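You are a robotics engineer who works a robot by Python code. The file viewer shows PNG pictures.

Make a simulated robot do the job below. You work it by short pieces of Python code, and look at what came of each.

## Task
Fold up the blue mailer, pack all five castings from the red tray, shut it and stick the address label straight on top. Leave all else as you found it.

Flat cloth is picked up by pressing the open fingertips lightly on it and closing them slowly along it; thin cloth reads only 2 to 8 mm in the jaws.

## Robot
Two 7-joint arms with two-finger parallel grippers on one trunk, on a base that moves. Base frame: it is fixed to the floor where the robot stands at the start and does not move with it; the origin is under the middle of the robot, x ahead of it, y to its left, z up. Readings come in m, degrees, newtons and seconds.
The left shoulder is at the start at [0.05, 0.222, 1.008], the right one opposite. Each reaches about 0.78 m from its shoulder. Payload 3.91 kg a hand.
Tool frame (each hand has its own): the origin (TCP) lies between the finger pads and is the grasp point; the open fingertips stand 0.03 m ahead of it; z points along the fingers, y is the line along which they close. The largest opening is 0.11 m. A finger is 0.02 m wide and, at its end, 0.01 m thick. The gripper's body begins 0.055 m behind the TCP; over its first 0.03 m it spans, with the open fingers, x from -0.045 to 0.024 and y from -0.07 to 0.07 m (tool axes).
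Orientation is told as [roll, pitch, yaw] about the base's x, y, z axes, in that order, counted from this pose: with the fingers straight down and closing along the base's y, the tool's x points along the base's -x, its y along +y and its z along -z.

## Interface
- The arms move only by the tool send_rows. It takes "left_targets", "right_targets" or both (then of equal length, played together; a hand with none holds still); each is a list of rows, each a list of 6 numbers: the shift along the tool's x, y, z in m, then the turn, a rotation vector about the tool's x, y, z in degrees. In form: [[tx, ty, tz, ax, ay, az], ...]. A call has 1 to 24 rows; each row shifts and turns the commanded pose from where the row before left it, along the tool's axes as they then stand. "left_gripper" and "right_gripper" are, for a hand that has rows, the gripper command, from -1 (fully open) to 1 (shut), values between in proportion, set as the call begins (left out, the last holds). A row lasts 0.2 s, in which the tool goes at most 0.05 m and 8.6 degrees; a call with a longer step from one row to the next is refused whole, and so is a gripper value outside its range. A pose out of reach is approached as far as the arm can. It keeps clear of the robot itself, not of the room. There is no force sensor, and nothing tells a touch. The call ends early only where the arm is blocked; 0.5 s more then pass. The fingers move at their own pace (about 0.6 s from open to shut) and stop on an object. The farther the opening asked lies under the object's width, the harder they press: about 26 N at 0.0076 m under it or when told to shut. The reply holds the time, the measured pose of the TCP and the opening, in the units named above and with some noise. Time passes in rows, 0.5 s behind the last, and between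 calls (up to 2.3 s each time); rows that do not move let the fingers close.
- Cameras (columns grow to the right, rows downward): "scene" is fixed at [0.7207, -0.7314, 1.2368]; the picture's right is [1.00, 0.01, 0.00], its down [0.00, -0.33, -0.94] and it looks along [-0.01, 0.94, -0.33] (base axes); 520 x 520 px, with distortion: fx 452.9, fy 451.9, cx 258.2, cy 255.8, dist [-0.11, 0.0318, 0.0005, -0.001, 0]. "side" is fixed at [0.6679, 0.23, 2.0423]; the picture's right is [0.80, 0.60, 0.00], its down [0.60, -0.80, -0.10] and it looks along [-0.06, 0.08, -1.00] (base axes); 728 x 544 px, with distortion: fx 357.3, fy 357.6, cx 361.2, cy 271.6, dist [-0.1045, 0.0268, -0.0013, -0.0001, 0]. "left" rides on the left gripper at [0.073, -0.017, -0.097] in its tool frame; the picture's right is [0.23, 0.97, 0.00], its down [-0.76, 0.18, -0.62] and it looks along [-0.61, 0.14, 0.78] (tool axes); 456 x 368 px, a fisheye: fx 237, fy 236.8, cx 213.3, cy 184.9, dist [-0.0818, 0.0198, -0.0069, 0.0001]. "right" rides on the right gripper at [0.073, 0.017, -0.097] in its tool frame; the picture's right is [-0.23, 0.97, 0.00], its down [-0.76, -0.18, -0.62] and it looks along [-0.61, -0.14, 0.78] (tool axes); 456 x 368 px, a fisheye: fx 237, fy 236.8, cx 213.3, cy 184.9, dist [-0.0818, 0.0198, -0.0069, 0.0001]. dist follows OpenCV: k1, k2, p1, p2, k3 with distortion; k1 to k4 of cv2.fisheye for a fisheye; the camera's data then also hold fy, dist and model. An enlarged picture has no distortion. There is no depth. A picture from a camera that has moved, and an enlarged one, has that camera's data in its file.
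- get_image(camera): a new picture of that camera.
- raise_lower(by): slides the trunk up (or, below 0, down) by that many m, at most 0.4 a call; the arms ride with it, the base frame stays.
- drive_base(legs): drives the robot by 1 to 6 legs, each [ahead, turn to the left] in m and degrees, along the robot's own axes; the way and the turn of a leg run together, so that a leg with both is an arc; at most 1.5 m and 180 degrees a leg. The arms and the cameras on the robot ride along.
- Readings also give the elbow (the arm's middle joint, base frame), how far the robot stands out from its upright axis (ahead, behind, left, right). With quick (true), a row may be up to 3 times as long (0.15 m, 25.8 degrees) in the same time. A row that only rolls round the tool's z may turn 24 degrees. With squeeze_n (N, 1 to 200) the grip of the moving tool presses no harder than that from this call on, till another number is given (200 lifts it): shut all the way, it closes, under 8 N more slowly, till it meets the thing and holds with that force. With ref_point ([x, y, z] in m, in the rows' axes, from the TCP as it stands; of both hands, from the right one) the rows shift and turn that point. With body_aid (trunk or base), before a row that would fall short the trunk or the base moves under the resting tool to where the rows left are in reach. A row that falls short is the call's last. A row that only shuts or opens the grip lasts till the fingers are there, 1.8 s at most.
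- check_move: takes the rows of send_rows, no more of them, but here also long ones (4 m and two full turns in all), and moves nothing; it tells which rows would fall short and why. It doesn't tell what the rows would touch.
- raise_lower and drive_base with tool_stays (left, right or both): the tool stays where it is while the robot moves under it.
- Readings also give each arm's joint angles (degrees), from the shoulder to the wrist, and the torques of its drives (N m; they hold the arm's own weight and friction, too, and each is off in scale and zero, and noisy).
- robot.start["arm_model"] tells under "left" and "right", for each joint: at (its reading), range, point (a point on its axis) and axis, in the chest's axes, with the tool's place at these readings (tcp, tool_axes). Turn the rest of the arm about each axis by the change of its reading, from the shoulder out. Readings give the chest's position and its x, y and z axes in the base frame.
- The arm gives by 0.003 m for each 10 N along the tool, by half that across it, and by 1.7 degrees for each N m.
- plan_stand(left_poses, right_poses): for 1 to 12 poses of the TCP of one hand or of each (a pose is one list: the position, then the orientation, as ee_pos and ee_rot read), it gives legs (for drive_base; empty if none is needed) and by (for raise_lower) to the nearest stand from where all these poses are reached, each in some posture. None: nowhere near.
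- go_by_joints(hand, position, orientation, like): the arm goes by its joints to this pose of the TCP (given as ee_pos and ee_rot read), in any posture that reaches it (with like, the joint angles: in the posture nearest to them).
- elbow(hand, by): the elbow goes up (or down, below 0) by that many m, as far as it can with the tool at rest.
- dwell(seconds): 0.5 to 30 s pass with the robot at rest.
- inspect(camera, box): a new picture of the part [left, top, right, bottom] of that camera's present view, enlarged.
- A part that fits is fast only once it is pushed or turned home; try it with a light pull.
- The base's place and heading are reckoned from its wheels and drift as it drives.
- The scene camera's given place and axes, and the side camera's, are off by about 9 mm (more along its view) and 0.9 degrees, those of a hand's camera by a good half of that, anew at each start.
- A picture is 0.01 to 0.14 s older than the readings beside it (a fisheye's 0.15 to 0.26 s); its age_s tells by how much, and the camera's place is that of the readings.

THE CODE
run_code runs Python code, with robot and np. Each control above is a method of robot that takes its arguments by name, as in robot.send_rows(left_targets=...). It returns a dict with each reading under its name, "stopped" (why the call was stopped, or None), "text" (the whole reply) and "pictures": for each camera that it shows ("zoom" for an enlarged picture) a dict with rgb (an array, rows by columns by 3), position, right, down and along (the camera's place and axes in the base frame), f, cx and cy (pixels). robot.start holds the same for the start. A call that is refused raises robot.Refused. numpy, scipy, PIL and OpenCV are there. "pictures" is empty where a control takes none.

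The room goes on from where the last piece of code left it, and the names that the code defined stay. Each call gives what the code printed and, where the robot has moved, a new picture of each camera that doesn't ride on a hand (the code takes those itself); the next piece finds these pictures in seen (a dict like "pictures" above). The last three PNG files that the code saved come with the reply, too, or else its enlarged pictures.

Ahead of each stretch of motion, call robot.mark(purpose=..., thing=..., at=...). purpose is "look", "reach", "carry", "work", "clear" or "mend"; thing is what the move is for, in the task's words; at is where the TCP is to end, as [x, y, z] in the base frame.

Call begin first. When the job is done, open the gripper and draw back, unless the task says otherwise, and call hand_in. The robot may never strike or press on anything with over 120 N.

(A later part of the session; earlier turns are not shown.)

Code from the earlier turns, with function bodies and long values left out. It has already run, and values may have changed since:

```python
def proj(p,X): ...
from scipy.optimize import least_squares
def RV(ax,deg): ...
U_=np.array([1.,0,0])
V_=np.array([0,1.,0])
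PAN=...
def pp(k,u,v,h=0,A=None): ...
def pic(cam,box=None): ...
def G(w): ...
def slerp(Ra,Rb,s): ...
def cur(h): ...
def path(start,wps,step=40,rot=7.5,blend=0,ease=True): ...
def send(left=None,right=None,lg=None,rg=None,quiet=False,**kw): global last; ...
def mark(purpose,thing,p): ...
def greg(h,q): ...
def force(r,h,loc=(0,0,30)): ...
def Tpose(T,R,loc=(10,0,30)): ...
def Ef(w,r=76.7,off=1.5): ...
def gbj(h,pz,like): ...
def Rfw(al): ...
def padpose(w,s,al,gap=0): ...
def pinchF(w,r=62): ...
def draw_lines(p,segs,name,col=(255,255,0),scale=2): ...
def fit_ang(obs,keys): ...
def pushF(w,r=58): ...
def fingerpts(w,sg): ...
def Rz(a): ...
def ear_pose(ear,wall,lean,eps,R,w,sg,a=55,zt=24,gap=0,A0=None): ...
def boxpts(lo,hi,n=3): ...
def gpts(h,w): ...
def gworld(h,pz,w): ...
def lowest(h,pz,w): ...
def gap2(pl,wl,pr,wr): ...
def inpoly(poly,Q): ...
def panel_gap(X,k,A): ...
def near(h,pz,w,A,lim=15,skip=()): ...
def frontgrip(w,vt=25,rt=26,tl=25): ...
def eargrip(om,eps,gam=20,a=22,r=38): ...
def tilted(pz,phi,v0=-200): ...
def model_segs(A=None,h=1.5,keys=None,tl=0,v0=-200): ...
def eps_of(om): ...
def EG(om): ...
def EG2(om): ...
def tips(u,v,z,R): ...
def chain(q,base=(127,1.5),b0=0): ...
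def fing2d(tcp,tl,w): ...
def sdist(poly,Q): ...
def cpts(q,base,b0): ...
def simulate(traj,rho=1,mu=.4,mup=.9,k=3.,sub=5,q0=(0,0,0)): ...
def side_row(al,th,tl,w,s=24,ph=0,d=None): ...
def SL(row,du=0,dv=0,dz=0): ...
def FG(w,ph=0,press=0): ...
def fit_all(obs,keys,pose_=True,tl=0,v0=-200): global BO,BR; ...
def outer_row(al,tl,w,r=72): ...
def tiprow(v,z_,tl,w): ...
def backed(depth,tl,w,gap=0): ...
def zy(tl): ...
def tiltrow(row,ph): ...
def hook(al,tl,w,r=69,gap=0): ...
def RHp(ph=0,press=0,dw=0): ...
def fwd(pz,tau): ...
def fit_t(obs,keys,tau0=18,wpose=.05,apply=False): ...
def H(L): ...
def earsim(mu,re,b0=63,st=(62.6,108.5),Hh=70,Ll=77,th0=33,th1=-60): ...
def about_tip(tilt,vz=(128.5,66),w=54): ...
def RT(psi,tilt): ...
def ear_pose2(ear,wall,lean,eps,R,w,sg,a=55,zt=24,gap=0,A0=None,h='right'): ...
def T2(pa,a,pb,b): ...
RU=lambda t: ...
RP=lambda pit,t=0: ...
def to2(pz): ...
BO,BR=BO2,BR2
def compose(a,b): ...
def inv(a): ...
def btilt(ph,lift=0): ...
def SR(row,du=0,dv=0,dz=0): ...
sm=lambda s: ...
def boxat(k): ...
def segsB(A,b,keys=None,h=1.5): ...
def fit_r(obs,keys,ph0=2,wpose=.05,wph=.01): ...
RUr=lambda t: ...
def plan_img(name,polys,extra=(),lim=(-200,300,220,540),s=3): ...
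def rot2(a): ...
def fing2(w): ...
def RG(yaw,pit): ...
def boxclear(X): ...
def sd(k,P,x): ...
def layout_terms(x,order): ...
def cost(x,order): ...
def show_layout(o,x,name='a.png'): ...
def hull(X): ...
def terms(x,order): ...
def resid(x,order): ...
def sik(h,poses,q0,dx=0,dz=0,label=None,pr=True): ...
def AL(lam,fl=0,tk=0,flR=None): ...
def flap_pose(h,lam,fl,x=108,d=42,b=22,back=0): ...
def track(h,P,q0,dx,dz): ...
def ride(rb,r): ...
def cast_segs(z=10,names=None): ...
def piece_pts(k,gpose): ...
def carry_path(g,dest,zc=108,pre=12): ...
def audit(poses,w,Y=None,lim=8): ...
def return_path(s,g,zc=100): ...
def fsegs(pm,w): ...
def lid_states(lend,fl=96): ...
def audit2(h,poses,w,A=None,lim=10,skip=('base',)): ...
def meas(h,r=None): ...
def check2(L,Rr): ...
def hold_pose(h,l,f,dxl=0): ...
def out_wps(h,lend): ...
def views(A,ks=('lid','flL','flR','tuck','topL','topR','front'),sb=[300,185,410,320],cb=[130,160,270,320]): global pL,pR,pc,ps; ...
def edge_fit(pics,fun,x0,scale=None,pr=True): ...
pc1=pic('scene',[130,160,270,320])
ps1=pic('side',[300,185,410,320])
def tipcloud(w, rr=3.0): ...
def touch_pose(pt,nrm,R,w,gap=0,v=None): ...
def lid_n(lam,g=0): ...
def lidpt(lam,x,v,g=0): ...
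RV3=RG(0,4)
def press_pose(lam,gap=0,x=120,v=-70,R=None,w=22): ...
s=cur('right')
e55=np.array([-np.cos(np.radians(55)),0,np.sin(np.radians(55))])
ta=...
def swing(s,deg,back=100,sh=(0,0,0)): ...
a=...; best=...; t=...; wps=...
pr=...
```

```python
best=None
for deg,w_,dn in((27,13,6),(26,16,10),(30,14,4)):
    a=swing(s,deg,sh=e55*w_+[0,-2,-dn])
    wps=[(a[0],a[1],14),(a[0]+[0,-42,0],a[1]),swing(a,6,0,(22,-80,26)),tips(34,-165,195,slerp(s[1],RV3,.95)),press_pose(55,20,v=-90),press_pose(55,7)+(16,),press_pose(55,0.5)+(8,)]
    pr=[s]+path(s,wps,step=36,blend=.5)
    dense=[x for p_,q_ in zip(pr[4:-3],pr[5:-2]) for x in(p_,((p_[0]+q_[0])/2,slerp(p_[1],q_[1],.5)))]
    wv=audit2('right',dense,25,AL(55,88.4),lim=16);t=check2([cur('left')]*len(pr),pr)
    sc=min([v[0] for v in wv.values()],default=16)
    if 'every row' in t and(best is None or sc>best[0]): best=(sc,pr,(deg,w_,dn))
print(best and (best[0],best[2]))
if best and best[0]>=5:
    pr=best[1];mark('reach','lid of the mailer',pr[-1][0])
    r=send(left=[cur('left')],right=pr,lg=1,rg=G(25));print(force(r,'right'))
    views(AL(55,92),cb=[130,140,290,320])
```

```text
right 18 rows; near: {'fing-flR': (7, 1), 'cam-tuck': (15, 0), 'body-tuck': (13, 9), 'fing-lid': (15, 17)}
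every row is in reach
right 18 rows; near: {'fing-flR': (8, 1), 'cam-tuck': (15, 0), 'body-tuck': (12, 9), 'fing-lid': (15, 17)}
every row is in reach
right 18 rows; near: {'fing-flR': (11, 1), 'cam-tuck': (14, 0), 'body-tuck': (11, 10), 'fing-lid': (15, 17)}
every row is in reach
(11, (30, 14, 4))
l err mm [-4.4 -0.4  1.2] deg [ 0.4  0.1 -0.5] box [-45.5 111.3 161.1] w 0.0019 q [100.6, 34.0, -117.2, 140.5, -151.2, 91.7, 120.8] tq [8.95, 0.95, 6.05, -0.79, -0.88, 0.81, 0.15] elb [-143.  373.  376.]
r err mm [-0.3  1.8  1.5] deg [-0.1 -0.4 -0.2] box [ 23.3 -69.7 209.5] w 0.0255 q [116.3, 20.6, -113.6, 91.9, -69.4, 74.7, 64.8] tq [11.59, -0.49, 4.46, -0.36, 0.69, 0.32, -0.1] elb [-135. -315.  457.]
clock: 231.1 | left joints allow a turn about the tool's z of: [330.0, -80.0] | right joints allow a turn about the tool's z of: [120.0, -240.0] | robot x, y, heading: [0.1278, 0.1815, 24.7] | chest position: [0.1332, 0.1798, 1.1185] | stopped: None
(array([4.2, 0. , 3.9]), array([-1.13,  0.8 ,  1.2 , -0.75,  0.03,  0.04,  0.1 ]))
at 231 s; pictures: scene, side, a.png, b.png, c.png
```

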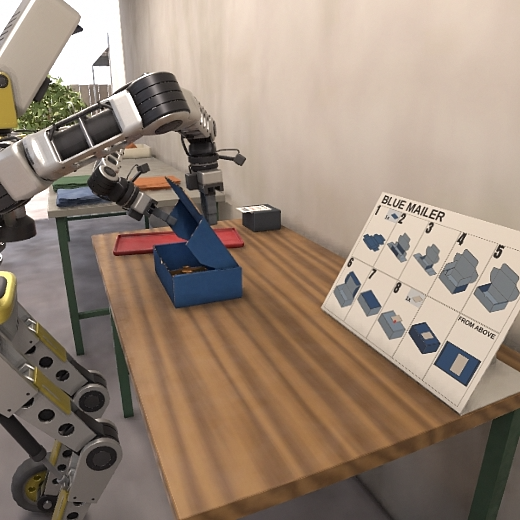

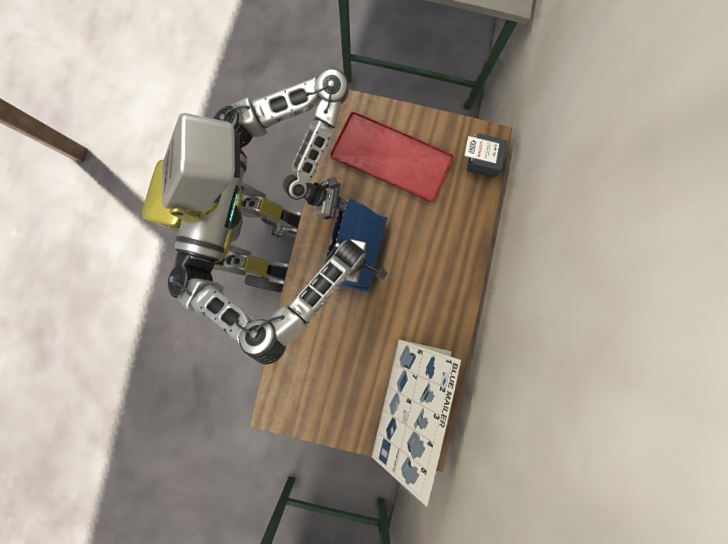

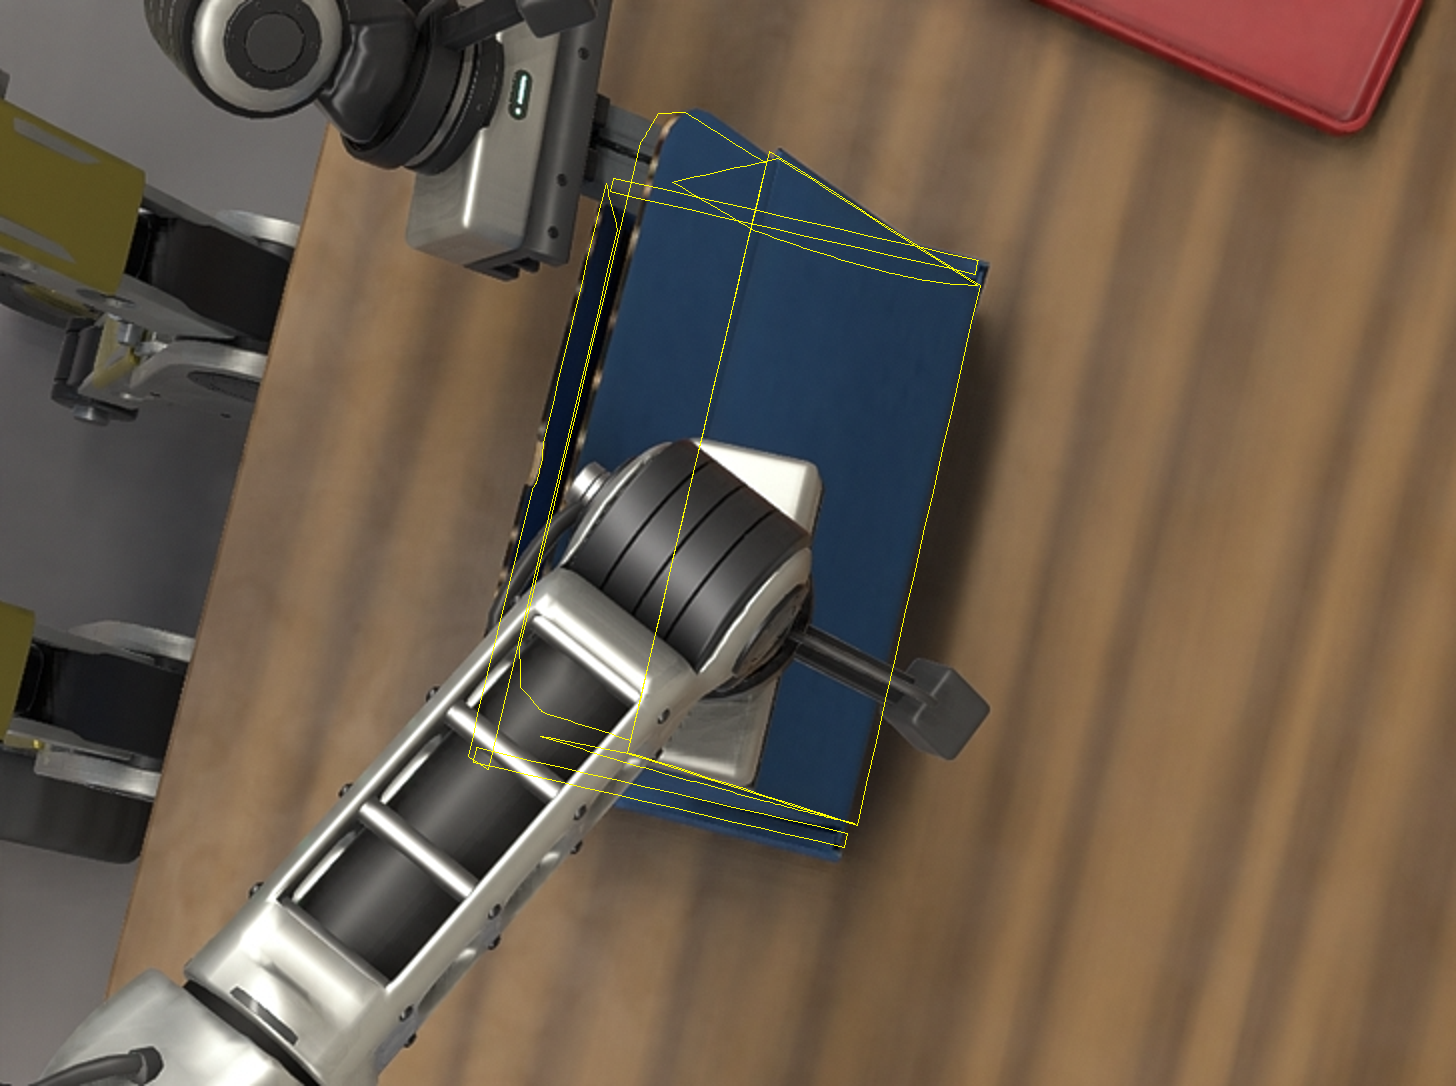

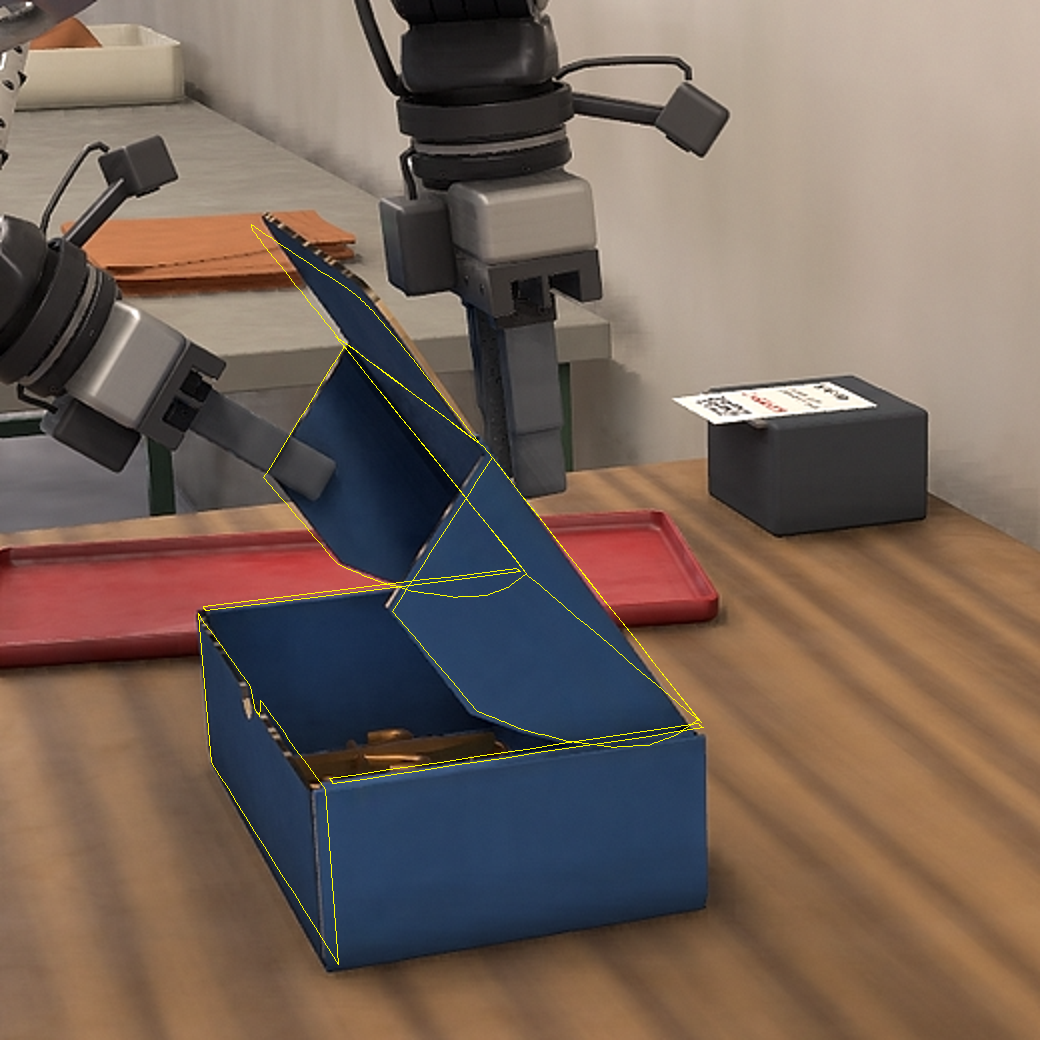

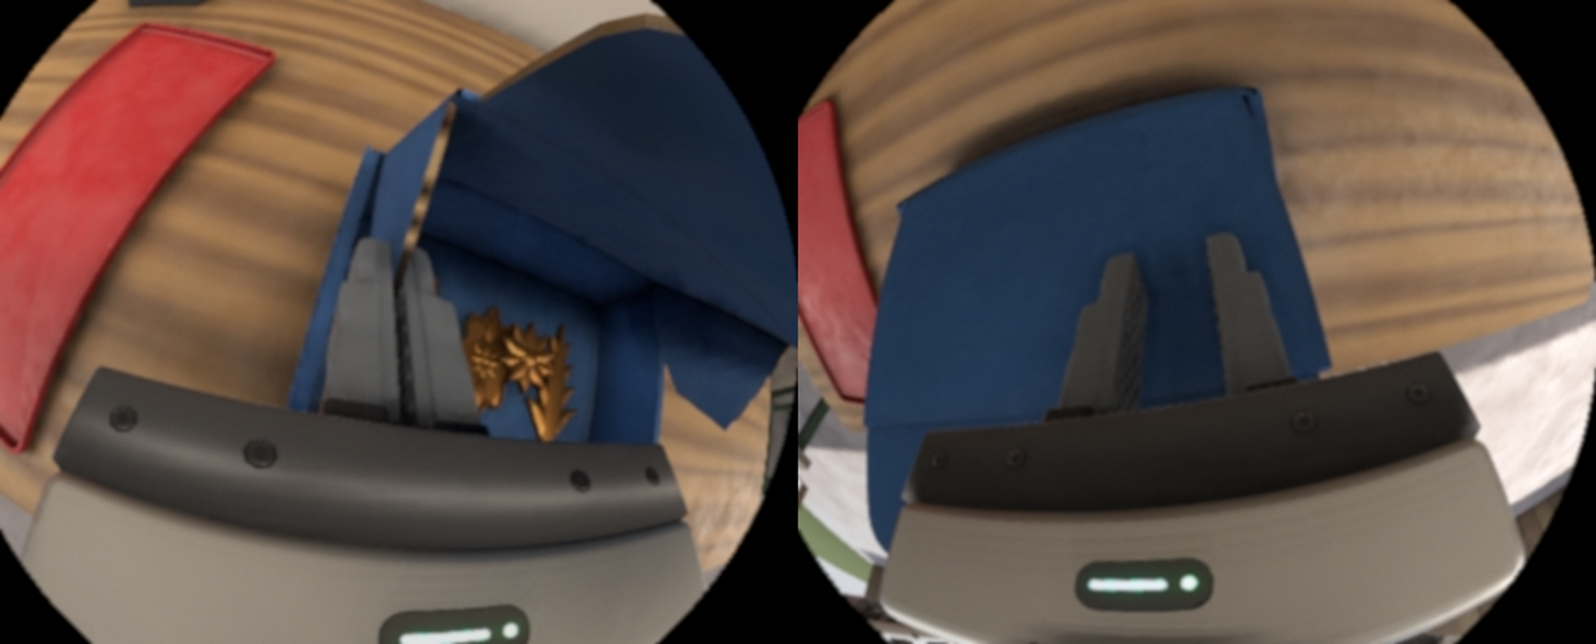

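```python
from scipy.ndimage import gaussian_filter, map_coordinates
def blue(p):
    a=np.asarray(p['rgb']).astype(float);return (a[...,2]-a[...,0])/(a.sum(2)+30)
def edge_obs(p,X0,X1,n=12,rng=10,sign=None,img=None,thr=0.04,t0=.08,t1=.92):
    """finds the blue/non-blue edge near the projected segment; returns (t,pixel,normal)"""
    I=gaussian_filter(blue(p) if img is None else img,0.8);out=[]
    for t in np.linspace(t0,t1,n):
        X=X0+(X1-X0)*t;q,q2=proj(p,[X,X+(X1-X0)*.01]);d=(q2-q)/np.linalg.norm(q2-q);nr=np.array([-d[1],d[0]])
        s_=np.arange(-rng,rng+.01,.25);Q=q+s_[:,None]*nr
        if Q.min()<2 or Q[:,0].max()>I.shape[1]-3 or Q[:,1].max()>I.shape[0]-3: continue
        g=np.gradient(map_coordinates(I,[Q[:,1],Q[:,0]],order=1),.25);i=np.argmax(abs(g))
        if abs(g[i])>thr and 2<i<len(g)-3: out.append((t,Q[i],nr))
    return out
def fit_edges(items,st,free,rng=10,pr=True):
    """items: (pic, fun(st)->(a,b) box mm, [t0,t1]); st: dict with du,dv,yaw + angles"""
    def Wd(st,X): return BO+BR@(np.array([st['du'],st['dv'],0])+Rz(st['yaw'])@X)/1000
    st=dict(st)
    for it,rg in enumerate((rng,max(rng/2.5,3))):
        O=[]
        for j,itm in enumerate(items):
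            p,f=itm[:2];a,b=f(st);tt=itm[2] if len(itm)>2 else(.08,.92)
            O+=[(j,p,f)+o for o in edge_obs(p,Wd(st,a),Wd(st,b),rng=rg,t0=tt[0],t1=tt[1])]
        x0=np.array([st[k] for k in free])
        def res(x):
            s2=dict(st);s2.update(zip(free,x));out=[];cache={}
            for j,p,f,t,q,nr in O:
                if j not in cache: cache[j]=f(s2)
                a,b=cache[j];X=Wd(s2,a+(b-a)*t);out.append((proj(p,X)[0]-q)@nr/p['f']*np.linalg.norm(X-p['position'])*1000)
            return np.r_[out,(x-x0)*.03]
        s_=least_squares(res,x0,loss='soft_l1',f_scale=.5);st.update(zip(free,map(float,s_.x)))
    J=np.array([o[0] for o in O]);e=s_.fun[:len(O)]
    if pr: print({k:round(st[k],2) for k in free},'per edge (n,median mm):',[(int((J==j).sum()),round(float(np.median(e[J==j])),1) if (J==j).any() else None) for j in range(len(items))])
    return st
def A3(*a): return np.array(a,float)
def fixed(a,b): return lambda st:(A3(*a),A3(*b))
def body_items(pc,ps):
    return [(pc,fixed((-81,-128.5,0),(82,-128.5,0))),(pc,fixed((82.5,-128.5,5),(82.5,-128.5,78))),(pc,fixed((-82.8,-120,0),(-82.8,120,0))),(pc,fixed((-82.8,122,5),(-82.8,122,75)))]
pc=pic('scene',[130,140,290,320]);ps=pic('side',[300,185,410,320])
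st0=dict(du=-2,dv=0,yaw=-1,lam=56,g=0)
# reference: the same edges in the picture taken before, to take out the camera's bias
ref=fit_edges(body_items(pc1,ps1),dict(st0,du=0,yaw=0),['du','dv','yaw'])
now=fit_edges(body_items(pc,ps),st0,['du','dv','yaw'])
it2=lambda ps:[(ps,fixed((84,-115,79.5),(84,115,79.5)),(.55,.95)),(ps,fixed((84,-115,79.5),(84,115,79.5)),(.02,.15)),(ps,fixed((0,-128.5,2),(80,-128.5,2)))]
ref2=fit_edges(body_items(pc1,ps1)+it2(ps1),dict(st0,du=0,yaw=0),['du','dv','yaw'])
now2=fit_edges(body_items(pc,ps)+it2(ps),st0,['du','dv','yaw'])
```

```text
{'du': 1.25, 'dv': -0.02, 'yaw': 0.06} per edge (n,median mm): [(12, -0.3), (12, 0.2), (12, -0.7), (12, 0.2)]
{'du': -1.35, 'dv': -0.11, 'yaw': -1.06} per edge (n,median mm): [(12, -0.2), (12, 0.2), (12, -0.7), (12, 0.2)]
{'du': 0.32, 'dv': -0.47, 'yaw': -0.01} per edge (n,median mm): [(12, -0.2), (12, -0.6), (12, -1.5), (12, -0.6), (12, 1.7), (12, 1.9), (12, 0.3)]
{'du': -2.3, 'dv': -0.64, 'yaw': -1.14} per edge (n,median mm): [(12, -0.2), (12, -0.4), (12, -1.6), (12, -0.5), (12, 1.7), (12, 1.9), (12, 0.3)]
at 231 s; pictures: 538_zoom.png, 539_zoom.png
```

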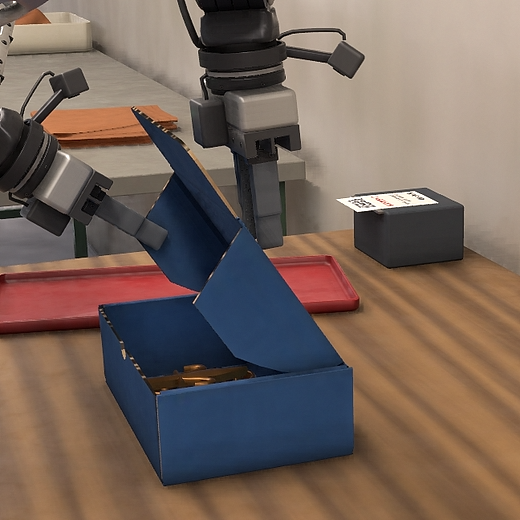

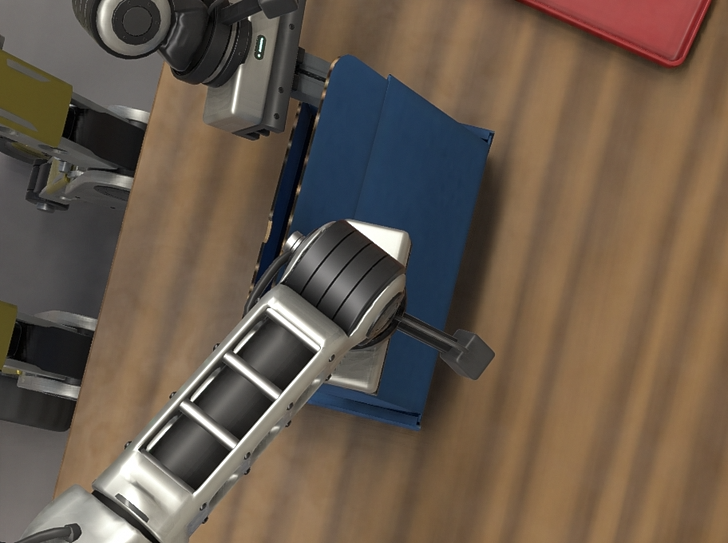

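```python
def rebase(du,dv,yaw):
    global BO,BR
    BO=BO+BR@np.array([du,dv,0])/1000;BR=BR@Rz(yaw)
rebase(-2.6,-0.15,-1.12)
def lid_items(pc):
    L=lambda x0,x1,v:(lambda st:(lidpt(st['lam'],x0,v,st['g']),lidpt(st['lam'],x1,v,st['g'])))
    def flap_edge(i,j,k='flR'):
        return lambda st:tuple(pp(k,*PAN[k][3][n],-1.5,AL(st['lam'],88.5)) for n in(i,j))
    return [(pc,L(10,100,-117))]
st=fit_edges(lid_items(pc),dict(du=1.25,dv=0,yaw=0,lam=56,g=0),['lam'])
OFF={'left':np.array([-2.2,0,0.8]),'right':np.array([-0.8,1.6,0.5])}
def RL(p,lean): return RV(U_,-lean)@RP(p)
print(np.round(RL(10,15)[:,2],2))
RLT=RL(10,16)
def tuck_pose(lam,g,r,gap=0,v=16,R=None,w=25):
    R=RLT if R is None else R;n_=lid_n(lam,g);b=np.radians(lam-g);e=np.array([-np.cos(b),0,np.sin(b)])
    C,rr=tipcloud(w);X=C@R.T;d=X@n_;i=np.argmin(d)
    # r is the radius of the middle of the lower finger's tip
    mid=X[np.argsort(X[:,2])[:4]].mean(0) if False else X[X[:,1]>X[:,1].mean()].mean(0)
    o=lidpt(lam,158.5+1e-6,0,g);p=o+e*(r-mid@e)+n_*(gap+rr-d[i]);p[1]=v-30*R[1,2]
    return p-OFF['left'],R
def RRP(lean): return RV(U_,lean)@RP(4)
s=cur('left');LAM=st['lam'];e56=np.array([-np.cos(np.radians(LAM)),0,np.sin(np.radians(LAM))])
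a=swing(s,30,sh=e56*14+[0,2,-4]);t0_=tuck_pose(LAM,0,57,1.5)
wps=[(a[0],a[1],14),(a[0]+[0,42,0],a[1]),swing(a,6,0,(6,70,50)),tips(-30,165,255,RLT),tips(-22,115,288,RLT),tuck_pose(LAM,0,60,20,v=35),tuck_pose(LAM,0,57,8)+(16,),t0_+(8,)]
pl=[s]+path(s,wps,step=38,blend=.5)
dense=[x for p_,q_ in zip(pl[4:-3],pl[5:-2]) for x in(p_,((p_[0]+q_[0])/2,slerp(p_[1],q_[1],.5)))]
audit2('left',dense,25,AL(LAM,88.4),lim=16);sR=cur('right');t=check2(pl,[sR]*len(pl))
print([round(gap2(a,25,sR,25),0) if False else None for a in pl[-4:]])
```

```text
{'lam': 54.07} per edge (n,median mm): [(11, 0.0)]
[ 0.17 -0.25 -0.95]
left 22 rows; near: {'fing-flL': (9, 3), 'cam-tuck': (12, 0)}
every row is in reach
[None, None, None, None]
at 231 s; pictures: scene, side
```

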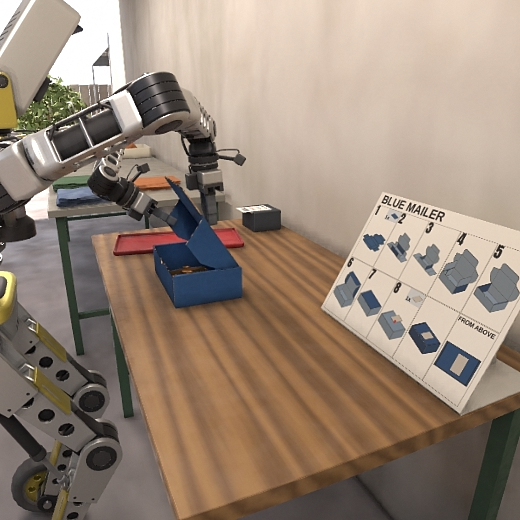

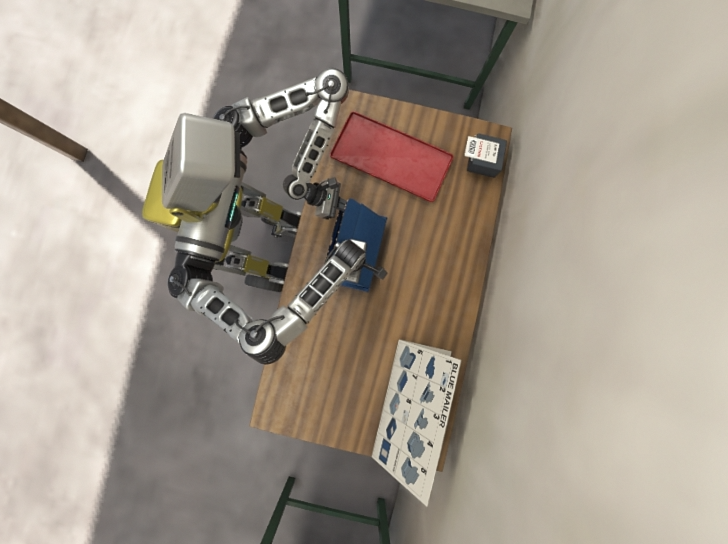

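```python
def lam_touch(pm,w):
    C,rr=tipcloud(w);X=C@pm[1].T+pm[0];L=[]
    for c in X:
        d=c-[82.2,0,79.2];rad=np.hypot(d[0],d[2]);L.append((np.degrees(np.arctan2(d[2],-d[0])-np.arcsin((rr+1.5)/rad)),rad))
    return np.round(min(L),1)
print('lam by right tips',lam_touch(meas('right'),25))
A=AL(55.5,88.5,-1);A['flL']=95
pL=pic('left');draw_lines(pL,model_segs(A,h=0,keys=['lid','tuck','flL','flR','topL']),'c.png')
draw_lines(ps,model_segs(A,h=0,keys=['lid','tuck','front','topR']),'a.png');draw_lines(pc,model_segs(A,h=0,keys=['lid','tuck','flL','flR','front']),'b.png')
```

```text
lam by right tips [ 57.5 119.1]
at 231 s; pictures: c.png, a.png, b.png
```

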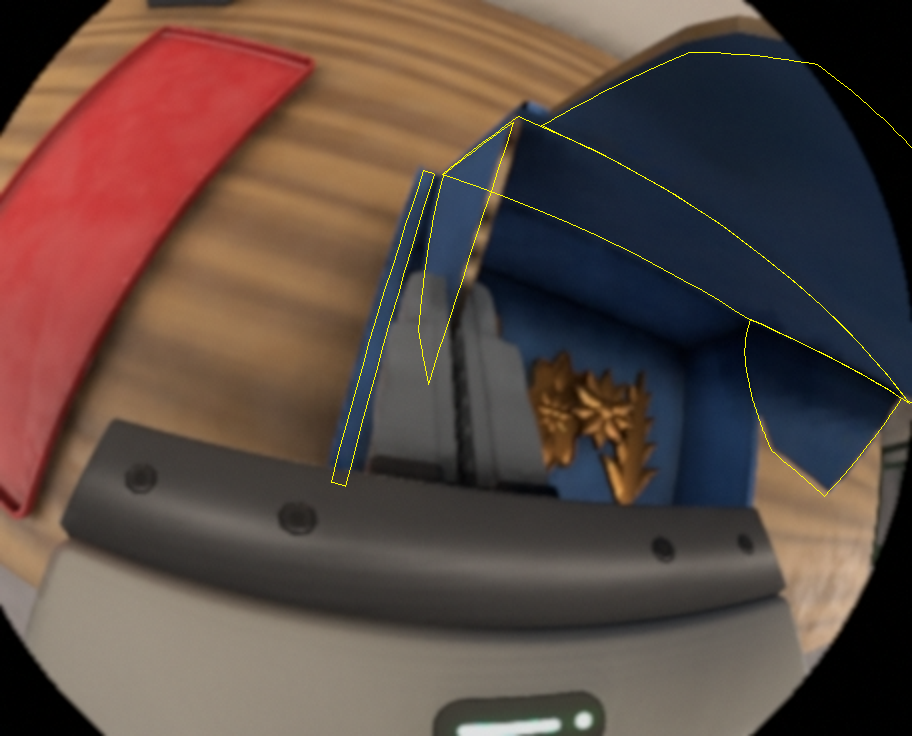

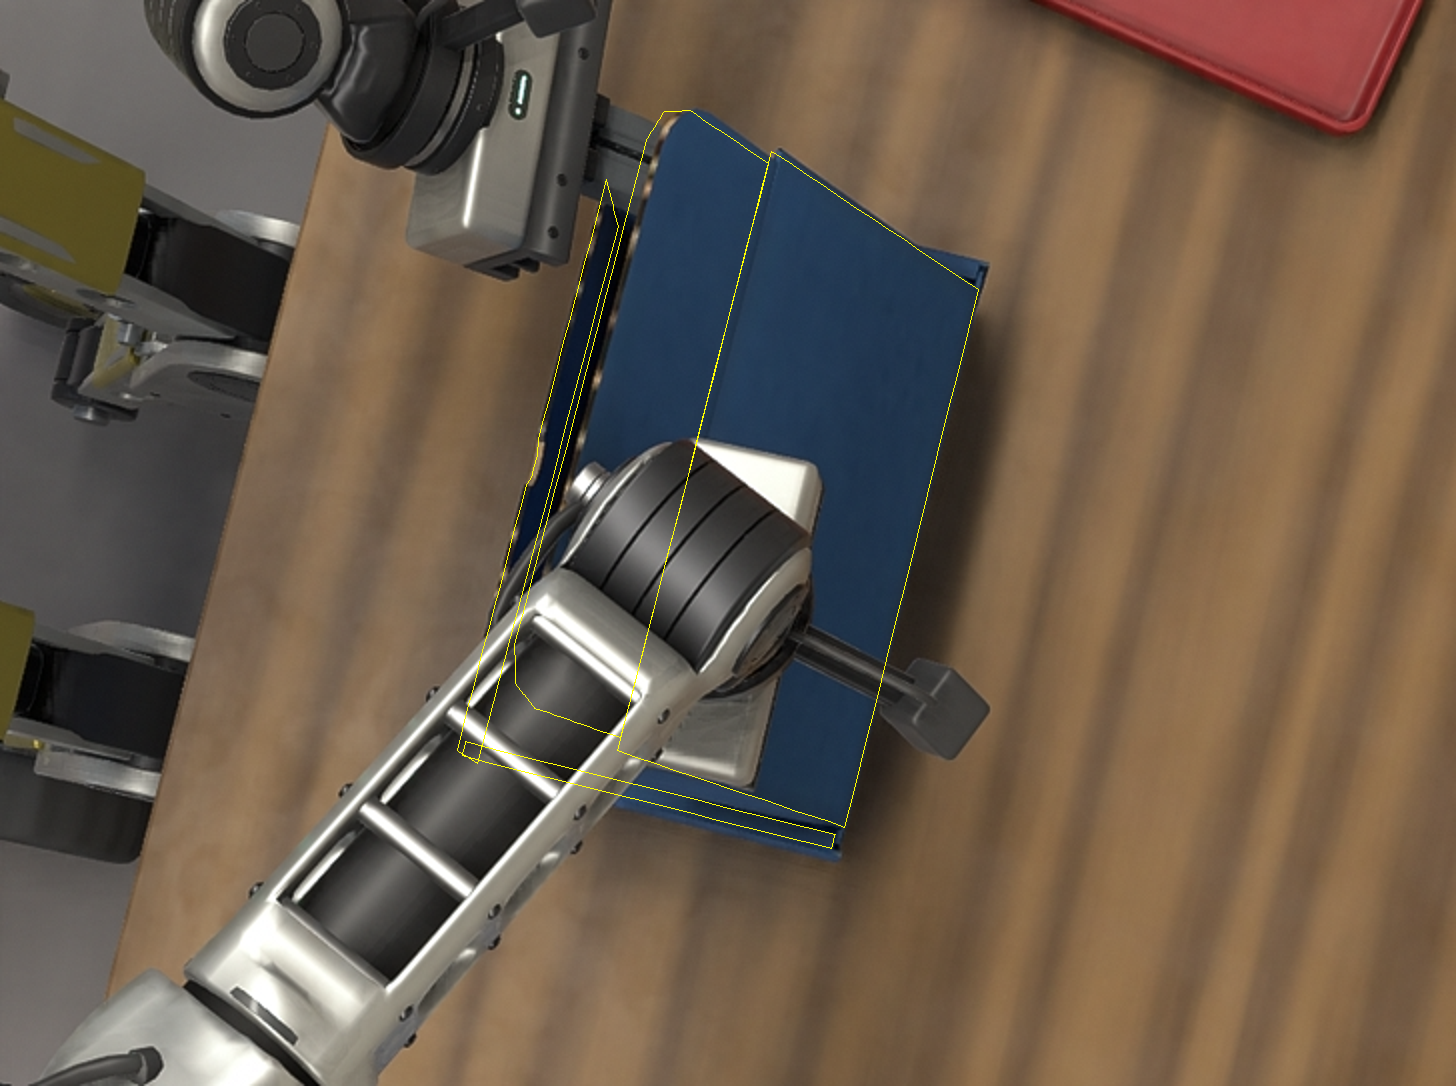

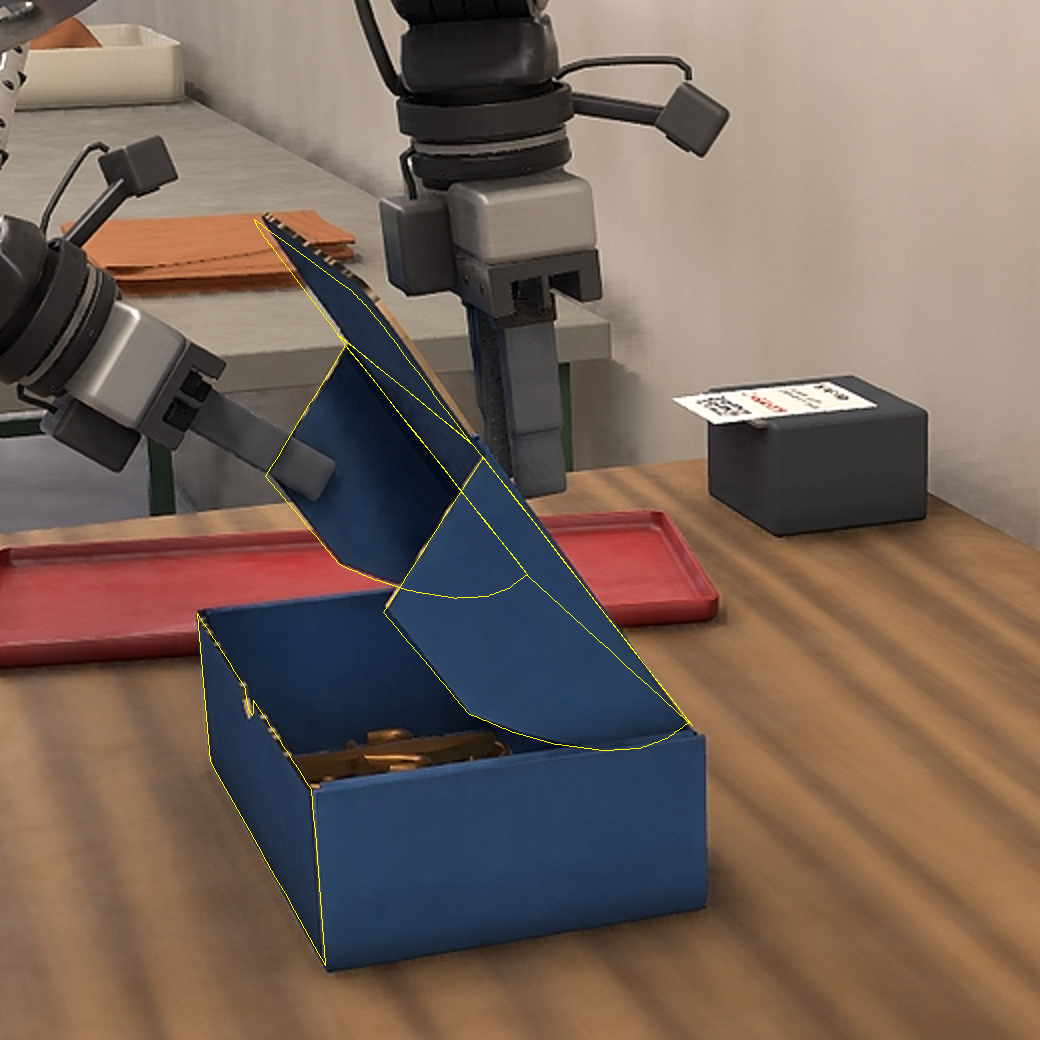

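```python
_tc=tipcloud
def tipcloud(w,rr=1.): return np.array([[x,s_*(w/2+y),30-rr] for x in(-10+rr,10-rr) for s_ in(1,-1) for y in(rr,10-rr)]),rr
LAM=56.4;print(lam_touch(meas('right'),25))
t0_=tuck_pose(LAM,-1.5,56,2)
wps=[(a[0],a[1],14),(a[0]+[0,42,0],a[1]),swing(a,6,0,(6,70,50)),tips(-26,165,258,RLT),tips(-14,115,292,RLT),tuck_pose(LAM,-1.5,59,20,v=35),tuck_pose(LAM,-1.5,56,8)+(16,),t0_+(8,)]
s=cur('left');a=swing(s,30,sh=e56*14+[0,2,-4]);wps[0]=(a[0],a[1],14);wps[1]=(a[0]+[0,42,0],a[1]);wps[2]=swing(a,6,0,(6,70,50))
pl=[s,s]+path(s,wps,step=38,blend=.5)
dense=[x for p_,q_ in zip(pl[5:-3],pl[6:-2]) for x in(p_,((p_[0]+q_[0])/2,slerp(p_[1],q_[1],.5)))]
wv=audit2('left',dense,25,AL(LAM,88.4,-1.5),lim=16);t=check2(pl,[sR]*len(pl));print([gap2(x,25,sR,25) for x in pl[-5:]])
if 'every row' in t and min([v[0] for v in wv.values()],default=16)>=6:
    mark('reach','tuck of the lid',t0_[0])
    r=send(left=pl,lg=G(25));print(force(r,'left'),force(r,'right'))
    views(AL(LAM,88.5,-1.5),cb=[130,130,300,320])
```

```text
[ 57.2 118.2]
left 22 rows; near: {'fing-flL': (14, 0), 'cam-tuck': (11, 0)}
every row is in reach
[71, 40, 24, 17, 19]
l err mm [-2.2  0.4  1.3] deg [0.  0.2 0.1] box [-29.   24.6 298.6] w 0.0248 q [115.7, 29.8, -93.3, 105.0, -71.3, 75.5, 76.0] tq [10.62, 1.56, 8.15, -3.63, -0.01, -0.44, 0.07] elb [-159.  346.  455.]
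r err mm [-2.   3.1 -0.6] deg [ 0.  -0.3 -0.1] box [ 25.6 -67.7 207.4] w 0.0255 q [116.1, 20.5, -113.7, 91.9, -69.4, 74.7, 64.7] tq [12.29, 0.13, 5.03, -1.81, 0.21, 0.08, -0.05] elb [-126. -317.  457.]
clock: 235.6 | left joints allow a turn about the tool's z of: [250.0, -130.0] | robot x, y, heading: [0.1278, 0.1815, 24.7] | chest position: [0.1331, 0.1799, 1.1189] | stopped: None
(array([ 0.4,  0.1, -1.5]), array([ 0.89, -0.65, -0.52,  0.7 , -0.08,  0.02, -0.09])) (array([1.6, 0. , 2.5]), array([-0.84,  0.65,  0.98, -0.29, -0.  ,  0.03,  0.05]))
at 236 s; pictures: scene, side, a.png, b.png, c.png
```

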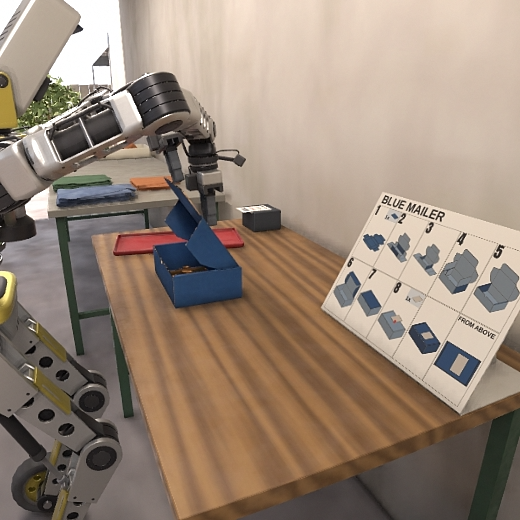

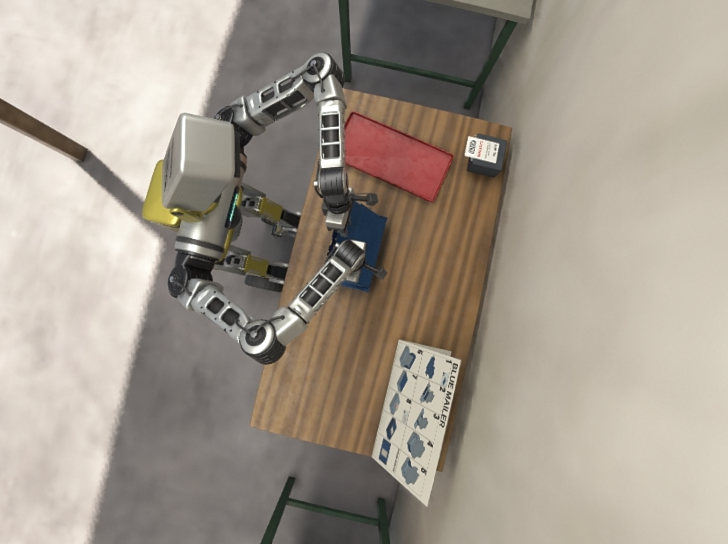

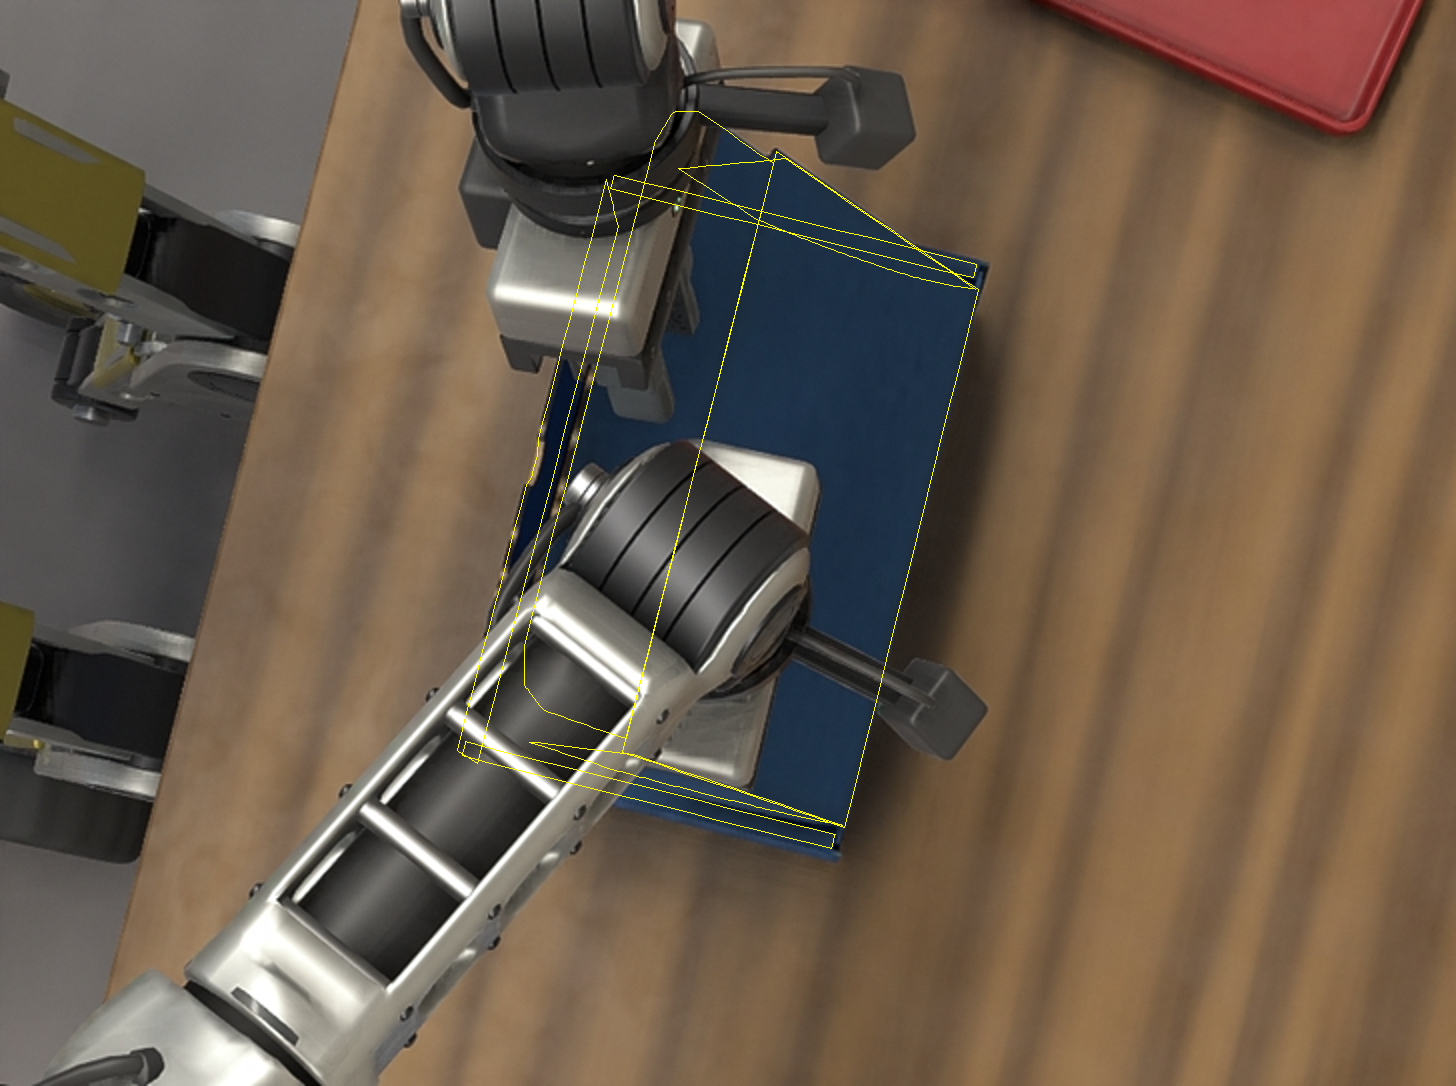

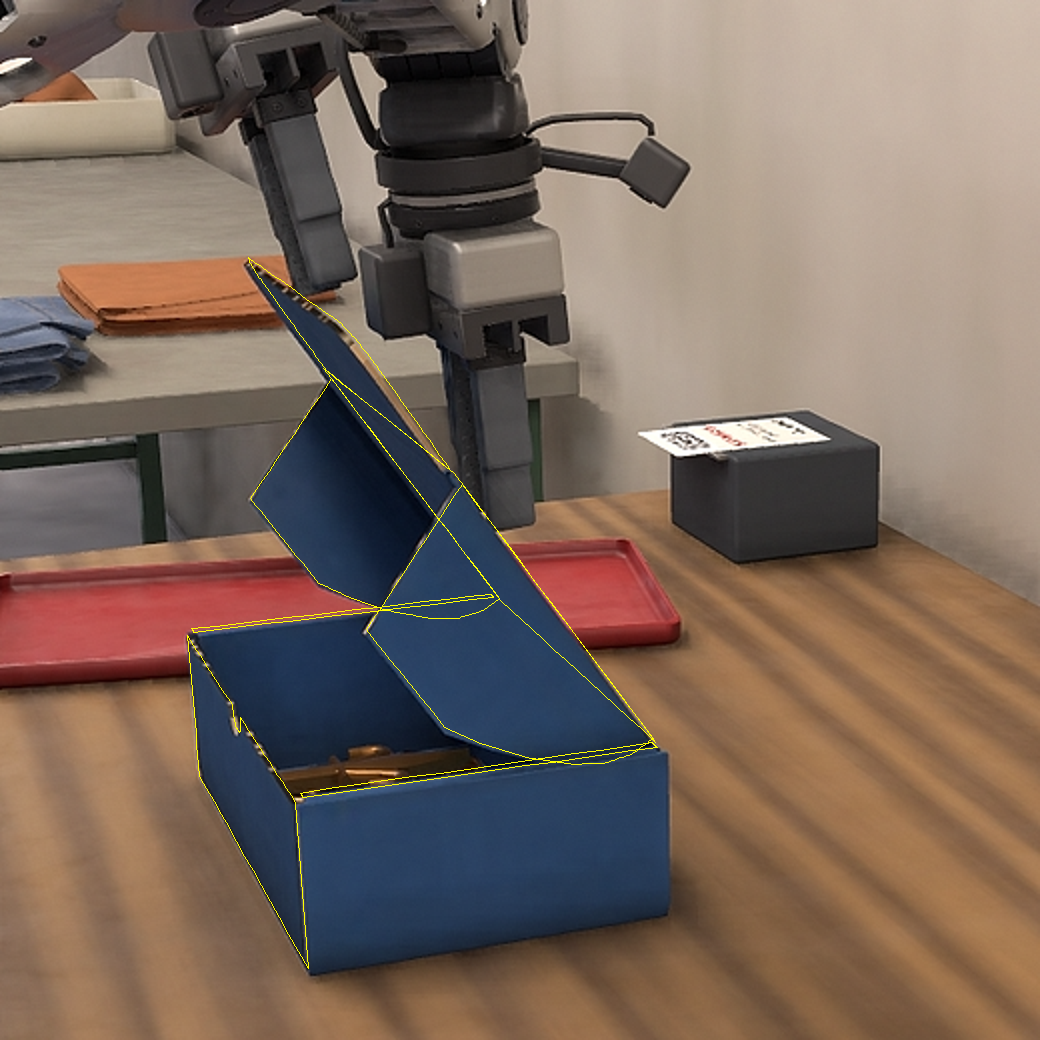

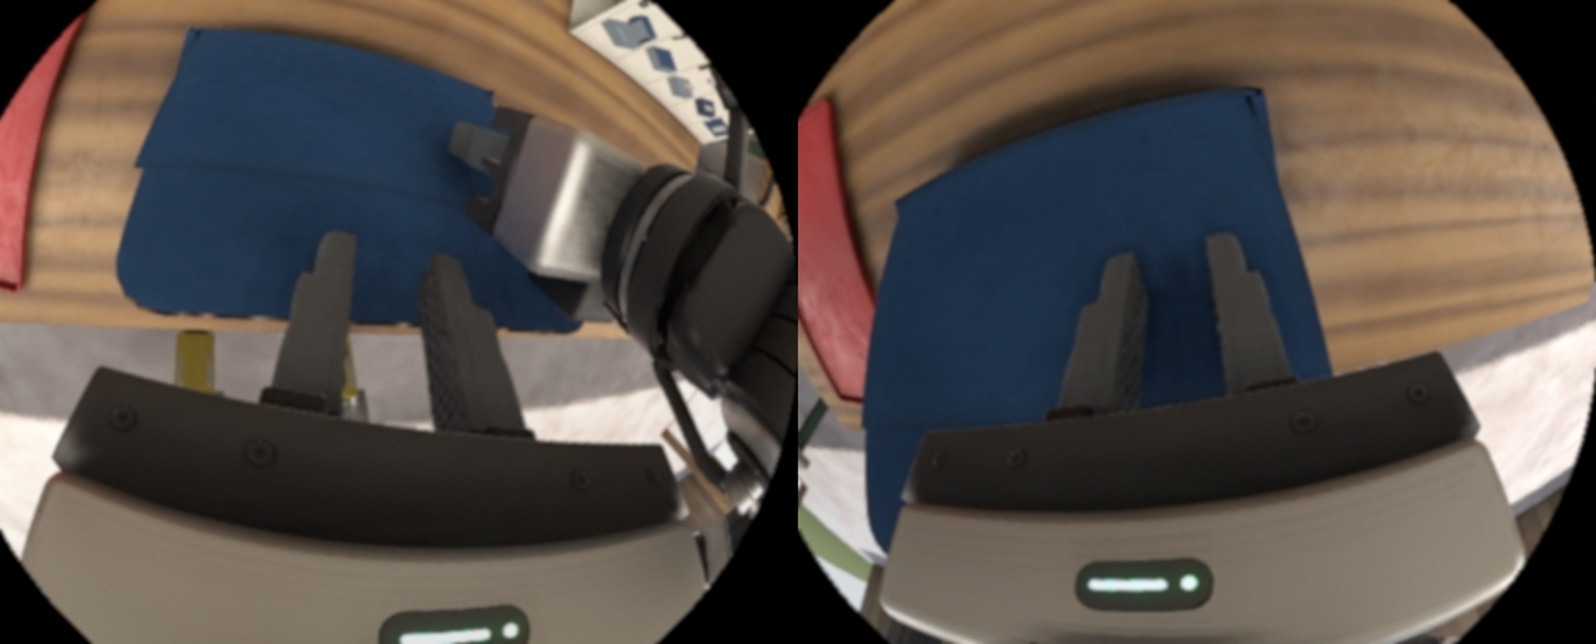

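```python
OFF['right']=np.array([-1.5,2.3,0])
T1=[(55.7,3,56,0),(55.7,11,56,0),(55.4,21,56,0),(54.8,31,56,.3),(53.8,41,56,.6),(52.4,51,56,.8),(50.4,60,56,.8),(48.5,66,56.5,.8),(48,68,56.5,.8)]
T2=[(47,71,57,.8),(45,78,57,.5),(42.8,85,57,0),(40.5,92,57,-.5),(38,98.5,57,-1),(35.7,104,57,-1.2),(34,107.5,57,-1.2),(33.5,108.5,57,-1.2)]
T3=[(32,109,56,-1.2),(29,108.5,54,-1.2),(26,107.5,51,-1.2),(23,106.5,48,-1.2),(21,105.5,46,-1.2),(20.5,105,45.5,-1.2)]
def both(T): return [tuck_pose(l,g,r_) for l,g,r_,gp_ in T],[press_pose(l,gp_,x=118.5,v=-68,w=25) for l,g,r_,gp_ in T]
L,Rr=both(T1+T2+T3);t=check2(L,Rr);print([gap2(a,25,b,25) for a,b in zip(L,Rr)])
As=[AL(l,88.5,g) for l,g,_,_ in T1+T2+T3]
audit2('left',L,25,As,lim=14);audit2('right',Rr,25,As,lim=14)
print(np.round(Rr[0][0]-cur('right')[0],1),np.round(L[0][0]-cur('left')[0],1))
if 'every row' in t:
    L,Rr=both(T1);mark('work','tuck of the lid',L[-1][0])
    r=send(left=L,right=Rr);print(force(r,'left'),force(r,'right'))
    views(AL(48,88.5,68),cb=[130,150,280,320])
```

```text
every row is in reach
[23, 28, 37, 45, 52, 50, 49, 51, 51, 51, 49, 48, 44, 39, 35, 33, 32, 31, 30, 29, 27, 27, 27]
left 23 rows; near: {'fing-tuck': (-1, 10), 'fing-lid': (7, 21), 'fing-front': (8, 22)}
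right 23 rows; near: {'fing-lid': (0, 0)}
[-1.6  0.5  0.1] [-8.3  0.  -4.3]
l err mm [-3.3 -0.1  1.6] deg [0.  0.3 0.1] box [-84.9  24.1 215.6] w 0.0247 q [111.3, 32.5, -100.0, 122.6, -83.4, 65.8, 90.2] tq [9.05, 1.08, 6.77, -3.13, -0.21, -0.42, 0.03] elb [-157.  359.  431.]
r err mm [-0.7  1.8  0.4] deg [-0.  -0.4 -0. ] box [ 13.2 -68.5 199.4] w 0.0255 q [116.1, 21.3, -114.3, 95.5, -70.5, 73.2, 68.3] tq [12.21, -0.35, 5.38, -2.41, -0.05, 0.01, -0.08] elb [-129. -320.  457.]
clock: 238.2 | left joints allow a turn about the tool's z of: [260.0, -80.0] | right joints allow a turn about the tool's z of: [120.0, -240.0] | robot x, y, heading: [0.1278, 0.1815, 24.7] | chest position: [0.133, 0.1787, 1.1192] | stopped: None
(array([-0.8,  0.9,  0.9]), array([ 0.48, -0.53, -0.16,  0.92, -0.11,  0.02, -0.05])) (array([ 0.4, -0.1,  2.2]), array([-0.71,  1.28,  0.74, -0.  ,  0.03, -0.03,  0.08]))
at 238 s; pictures: scene, side, a.png, b.png, c.png
```

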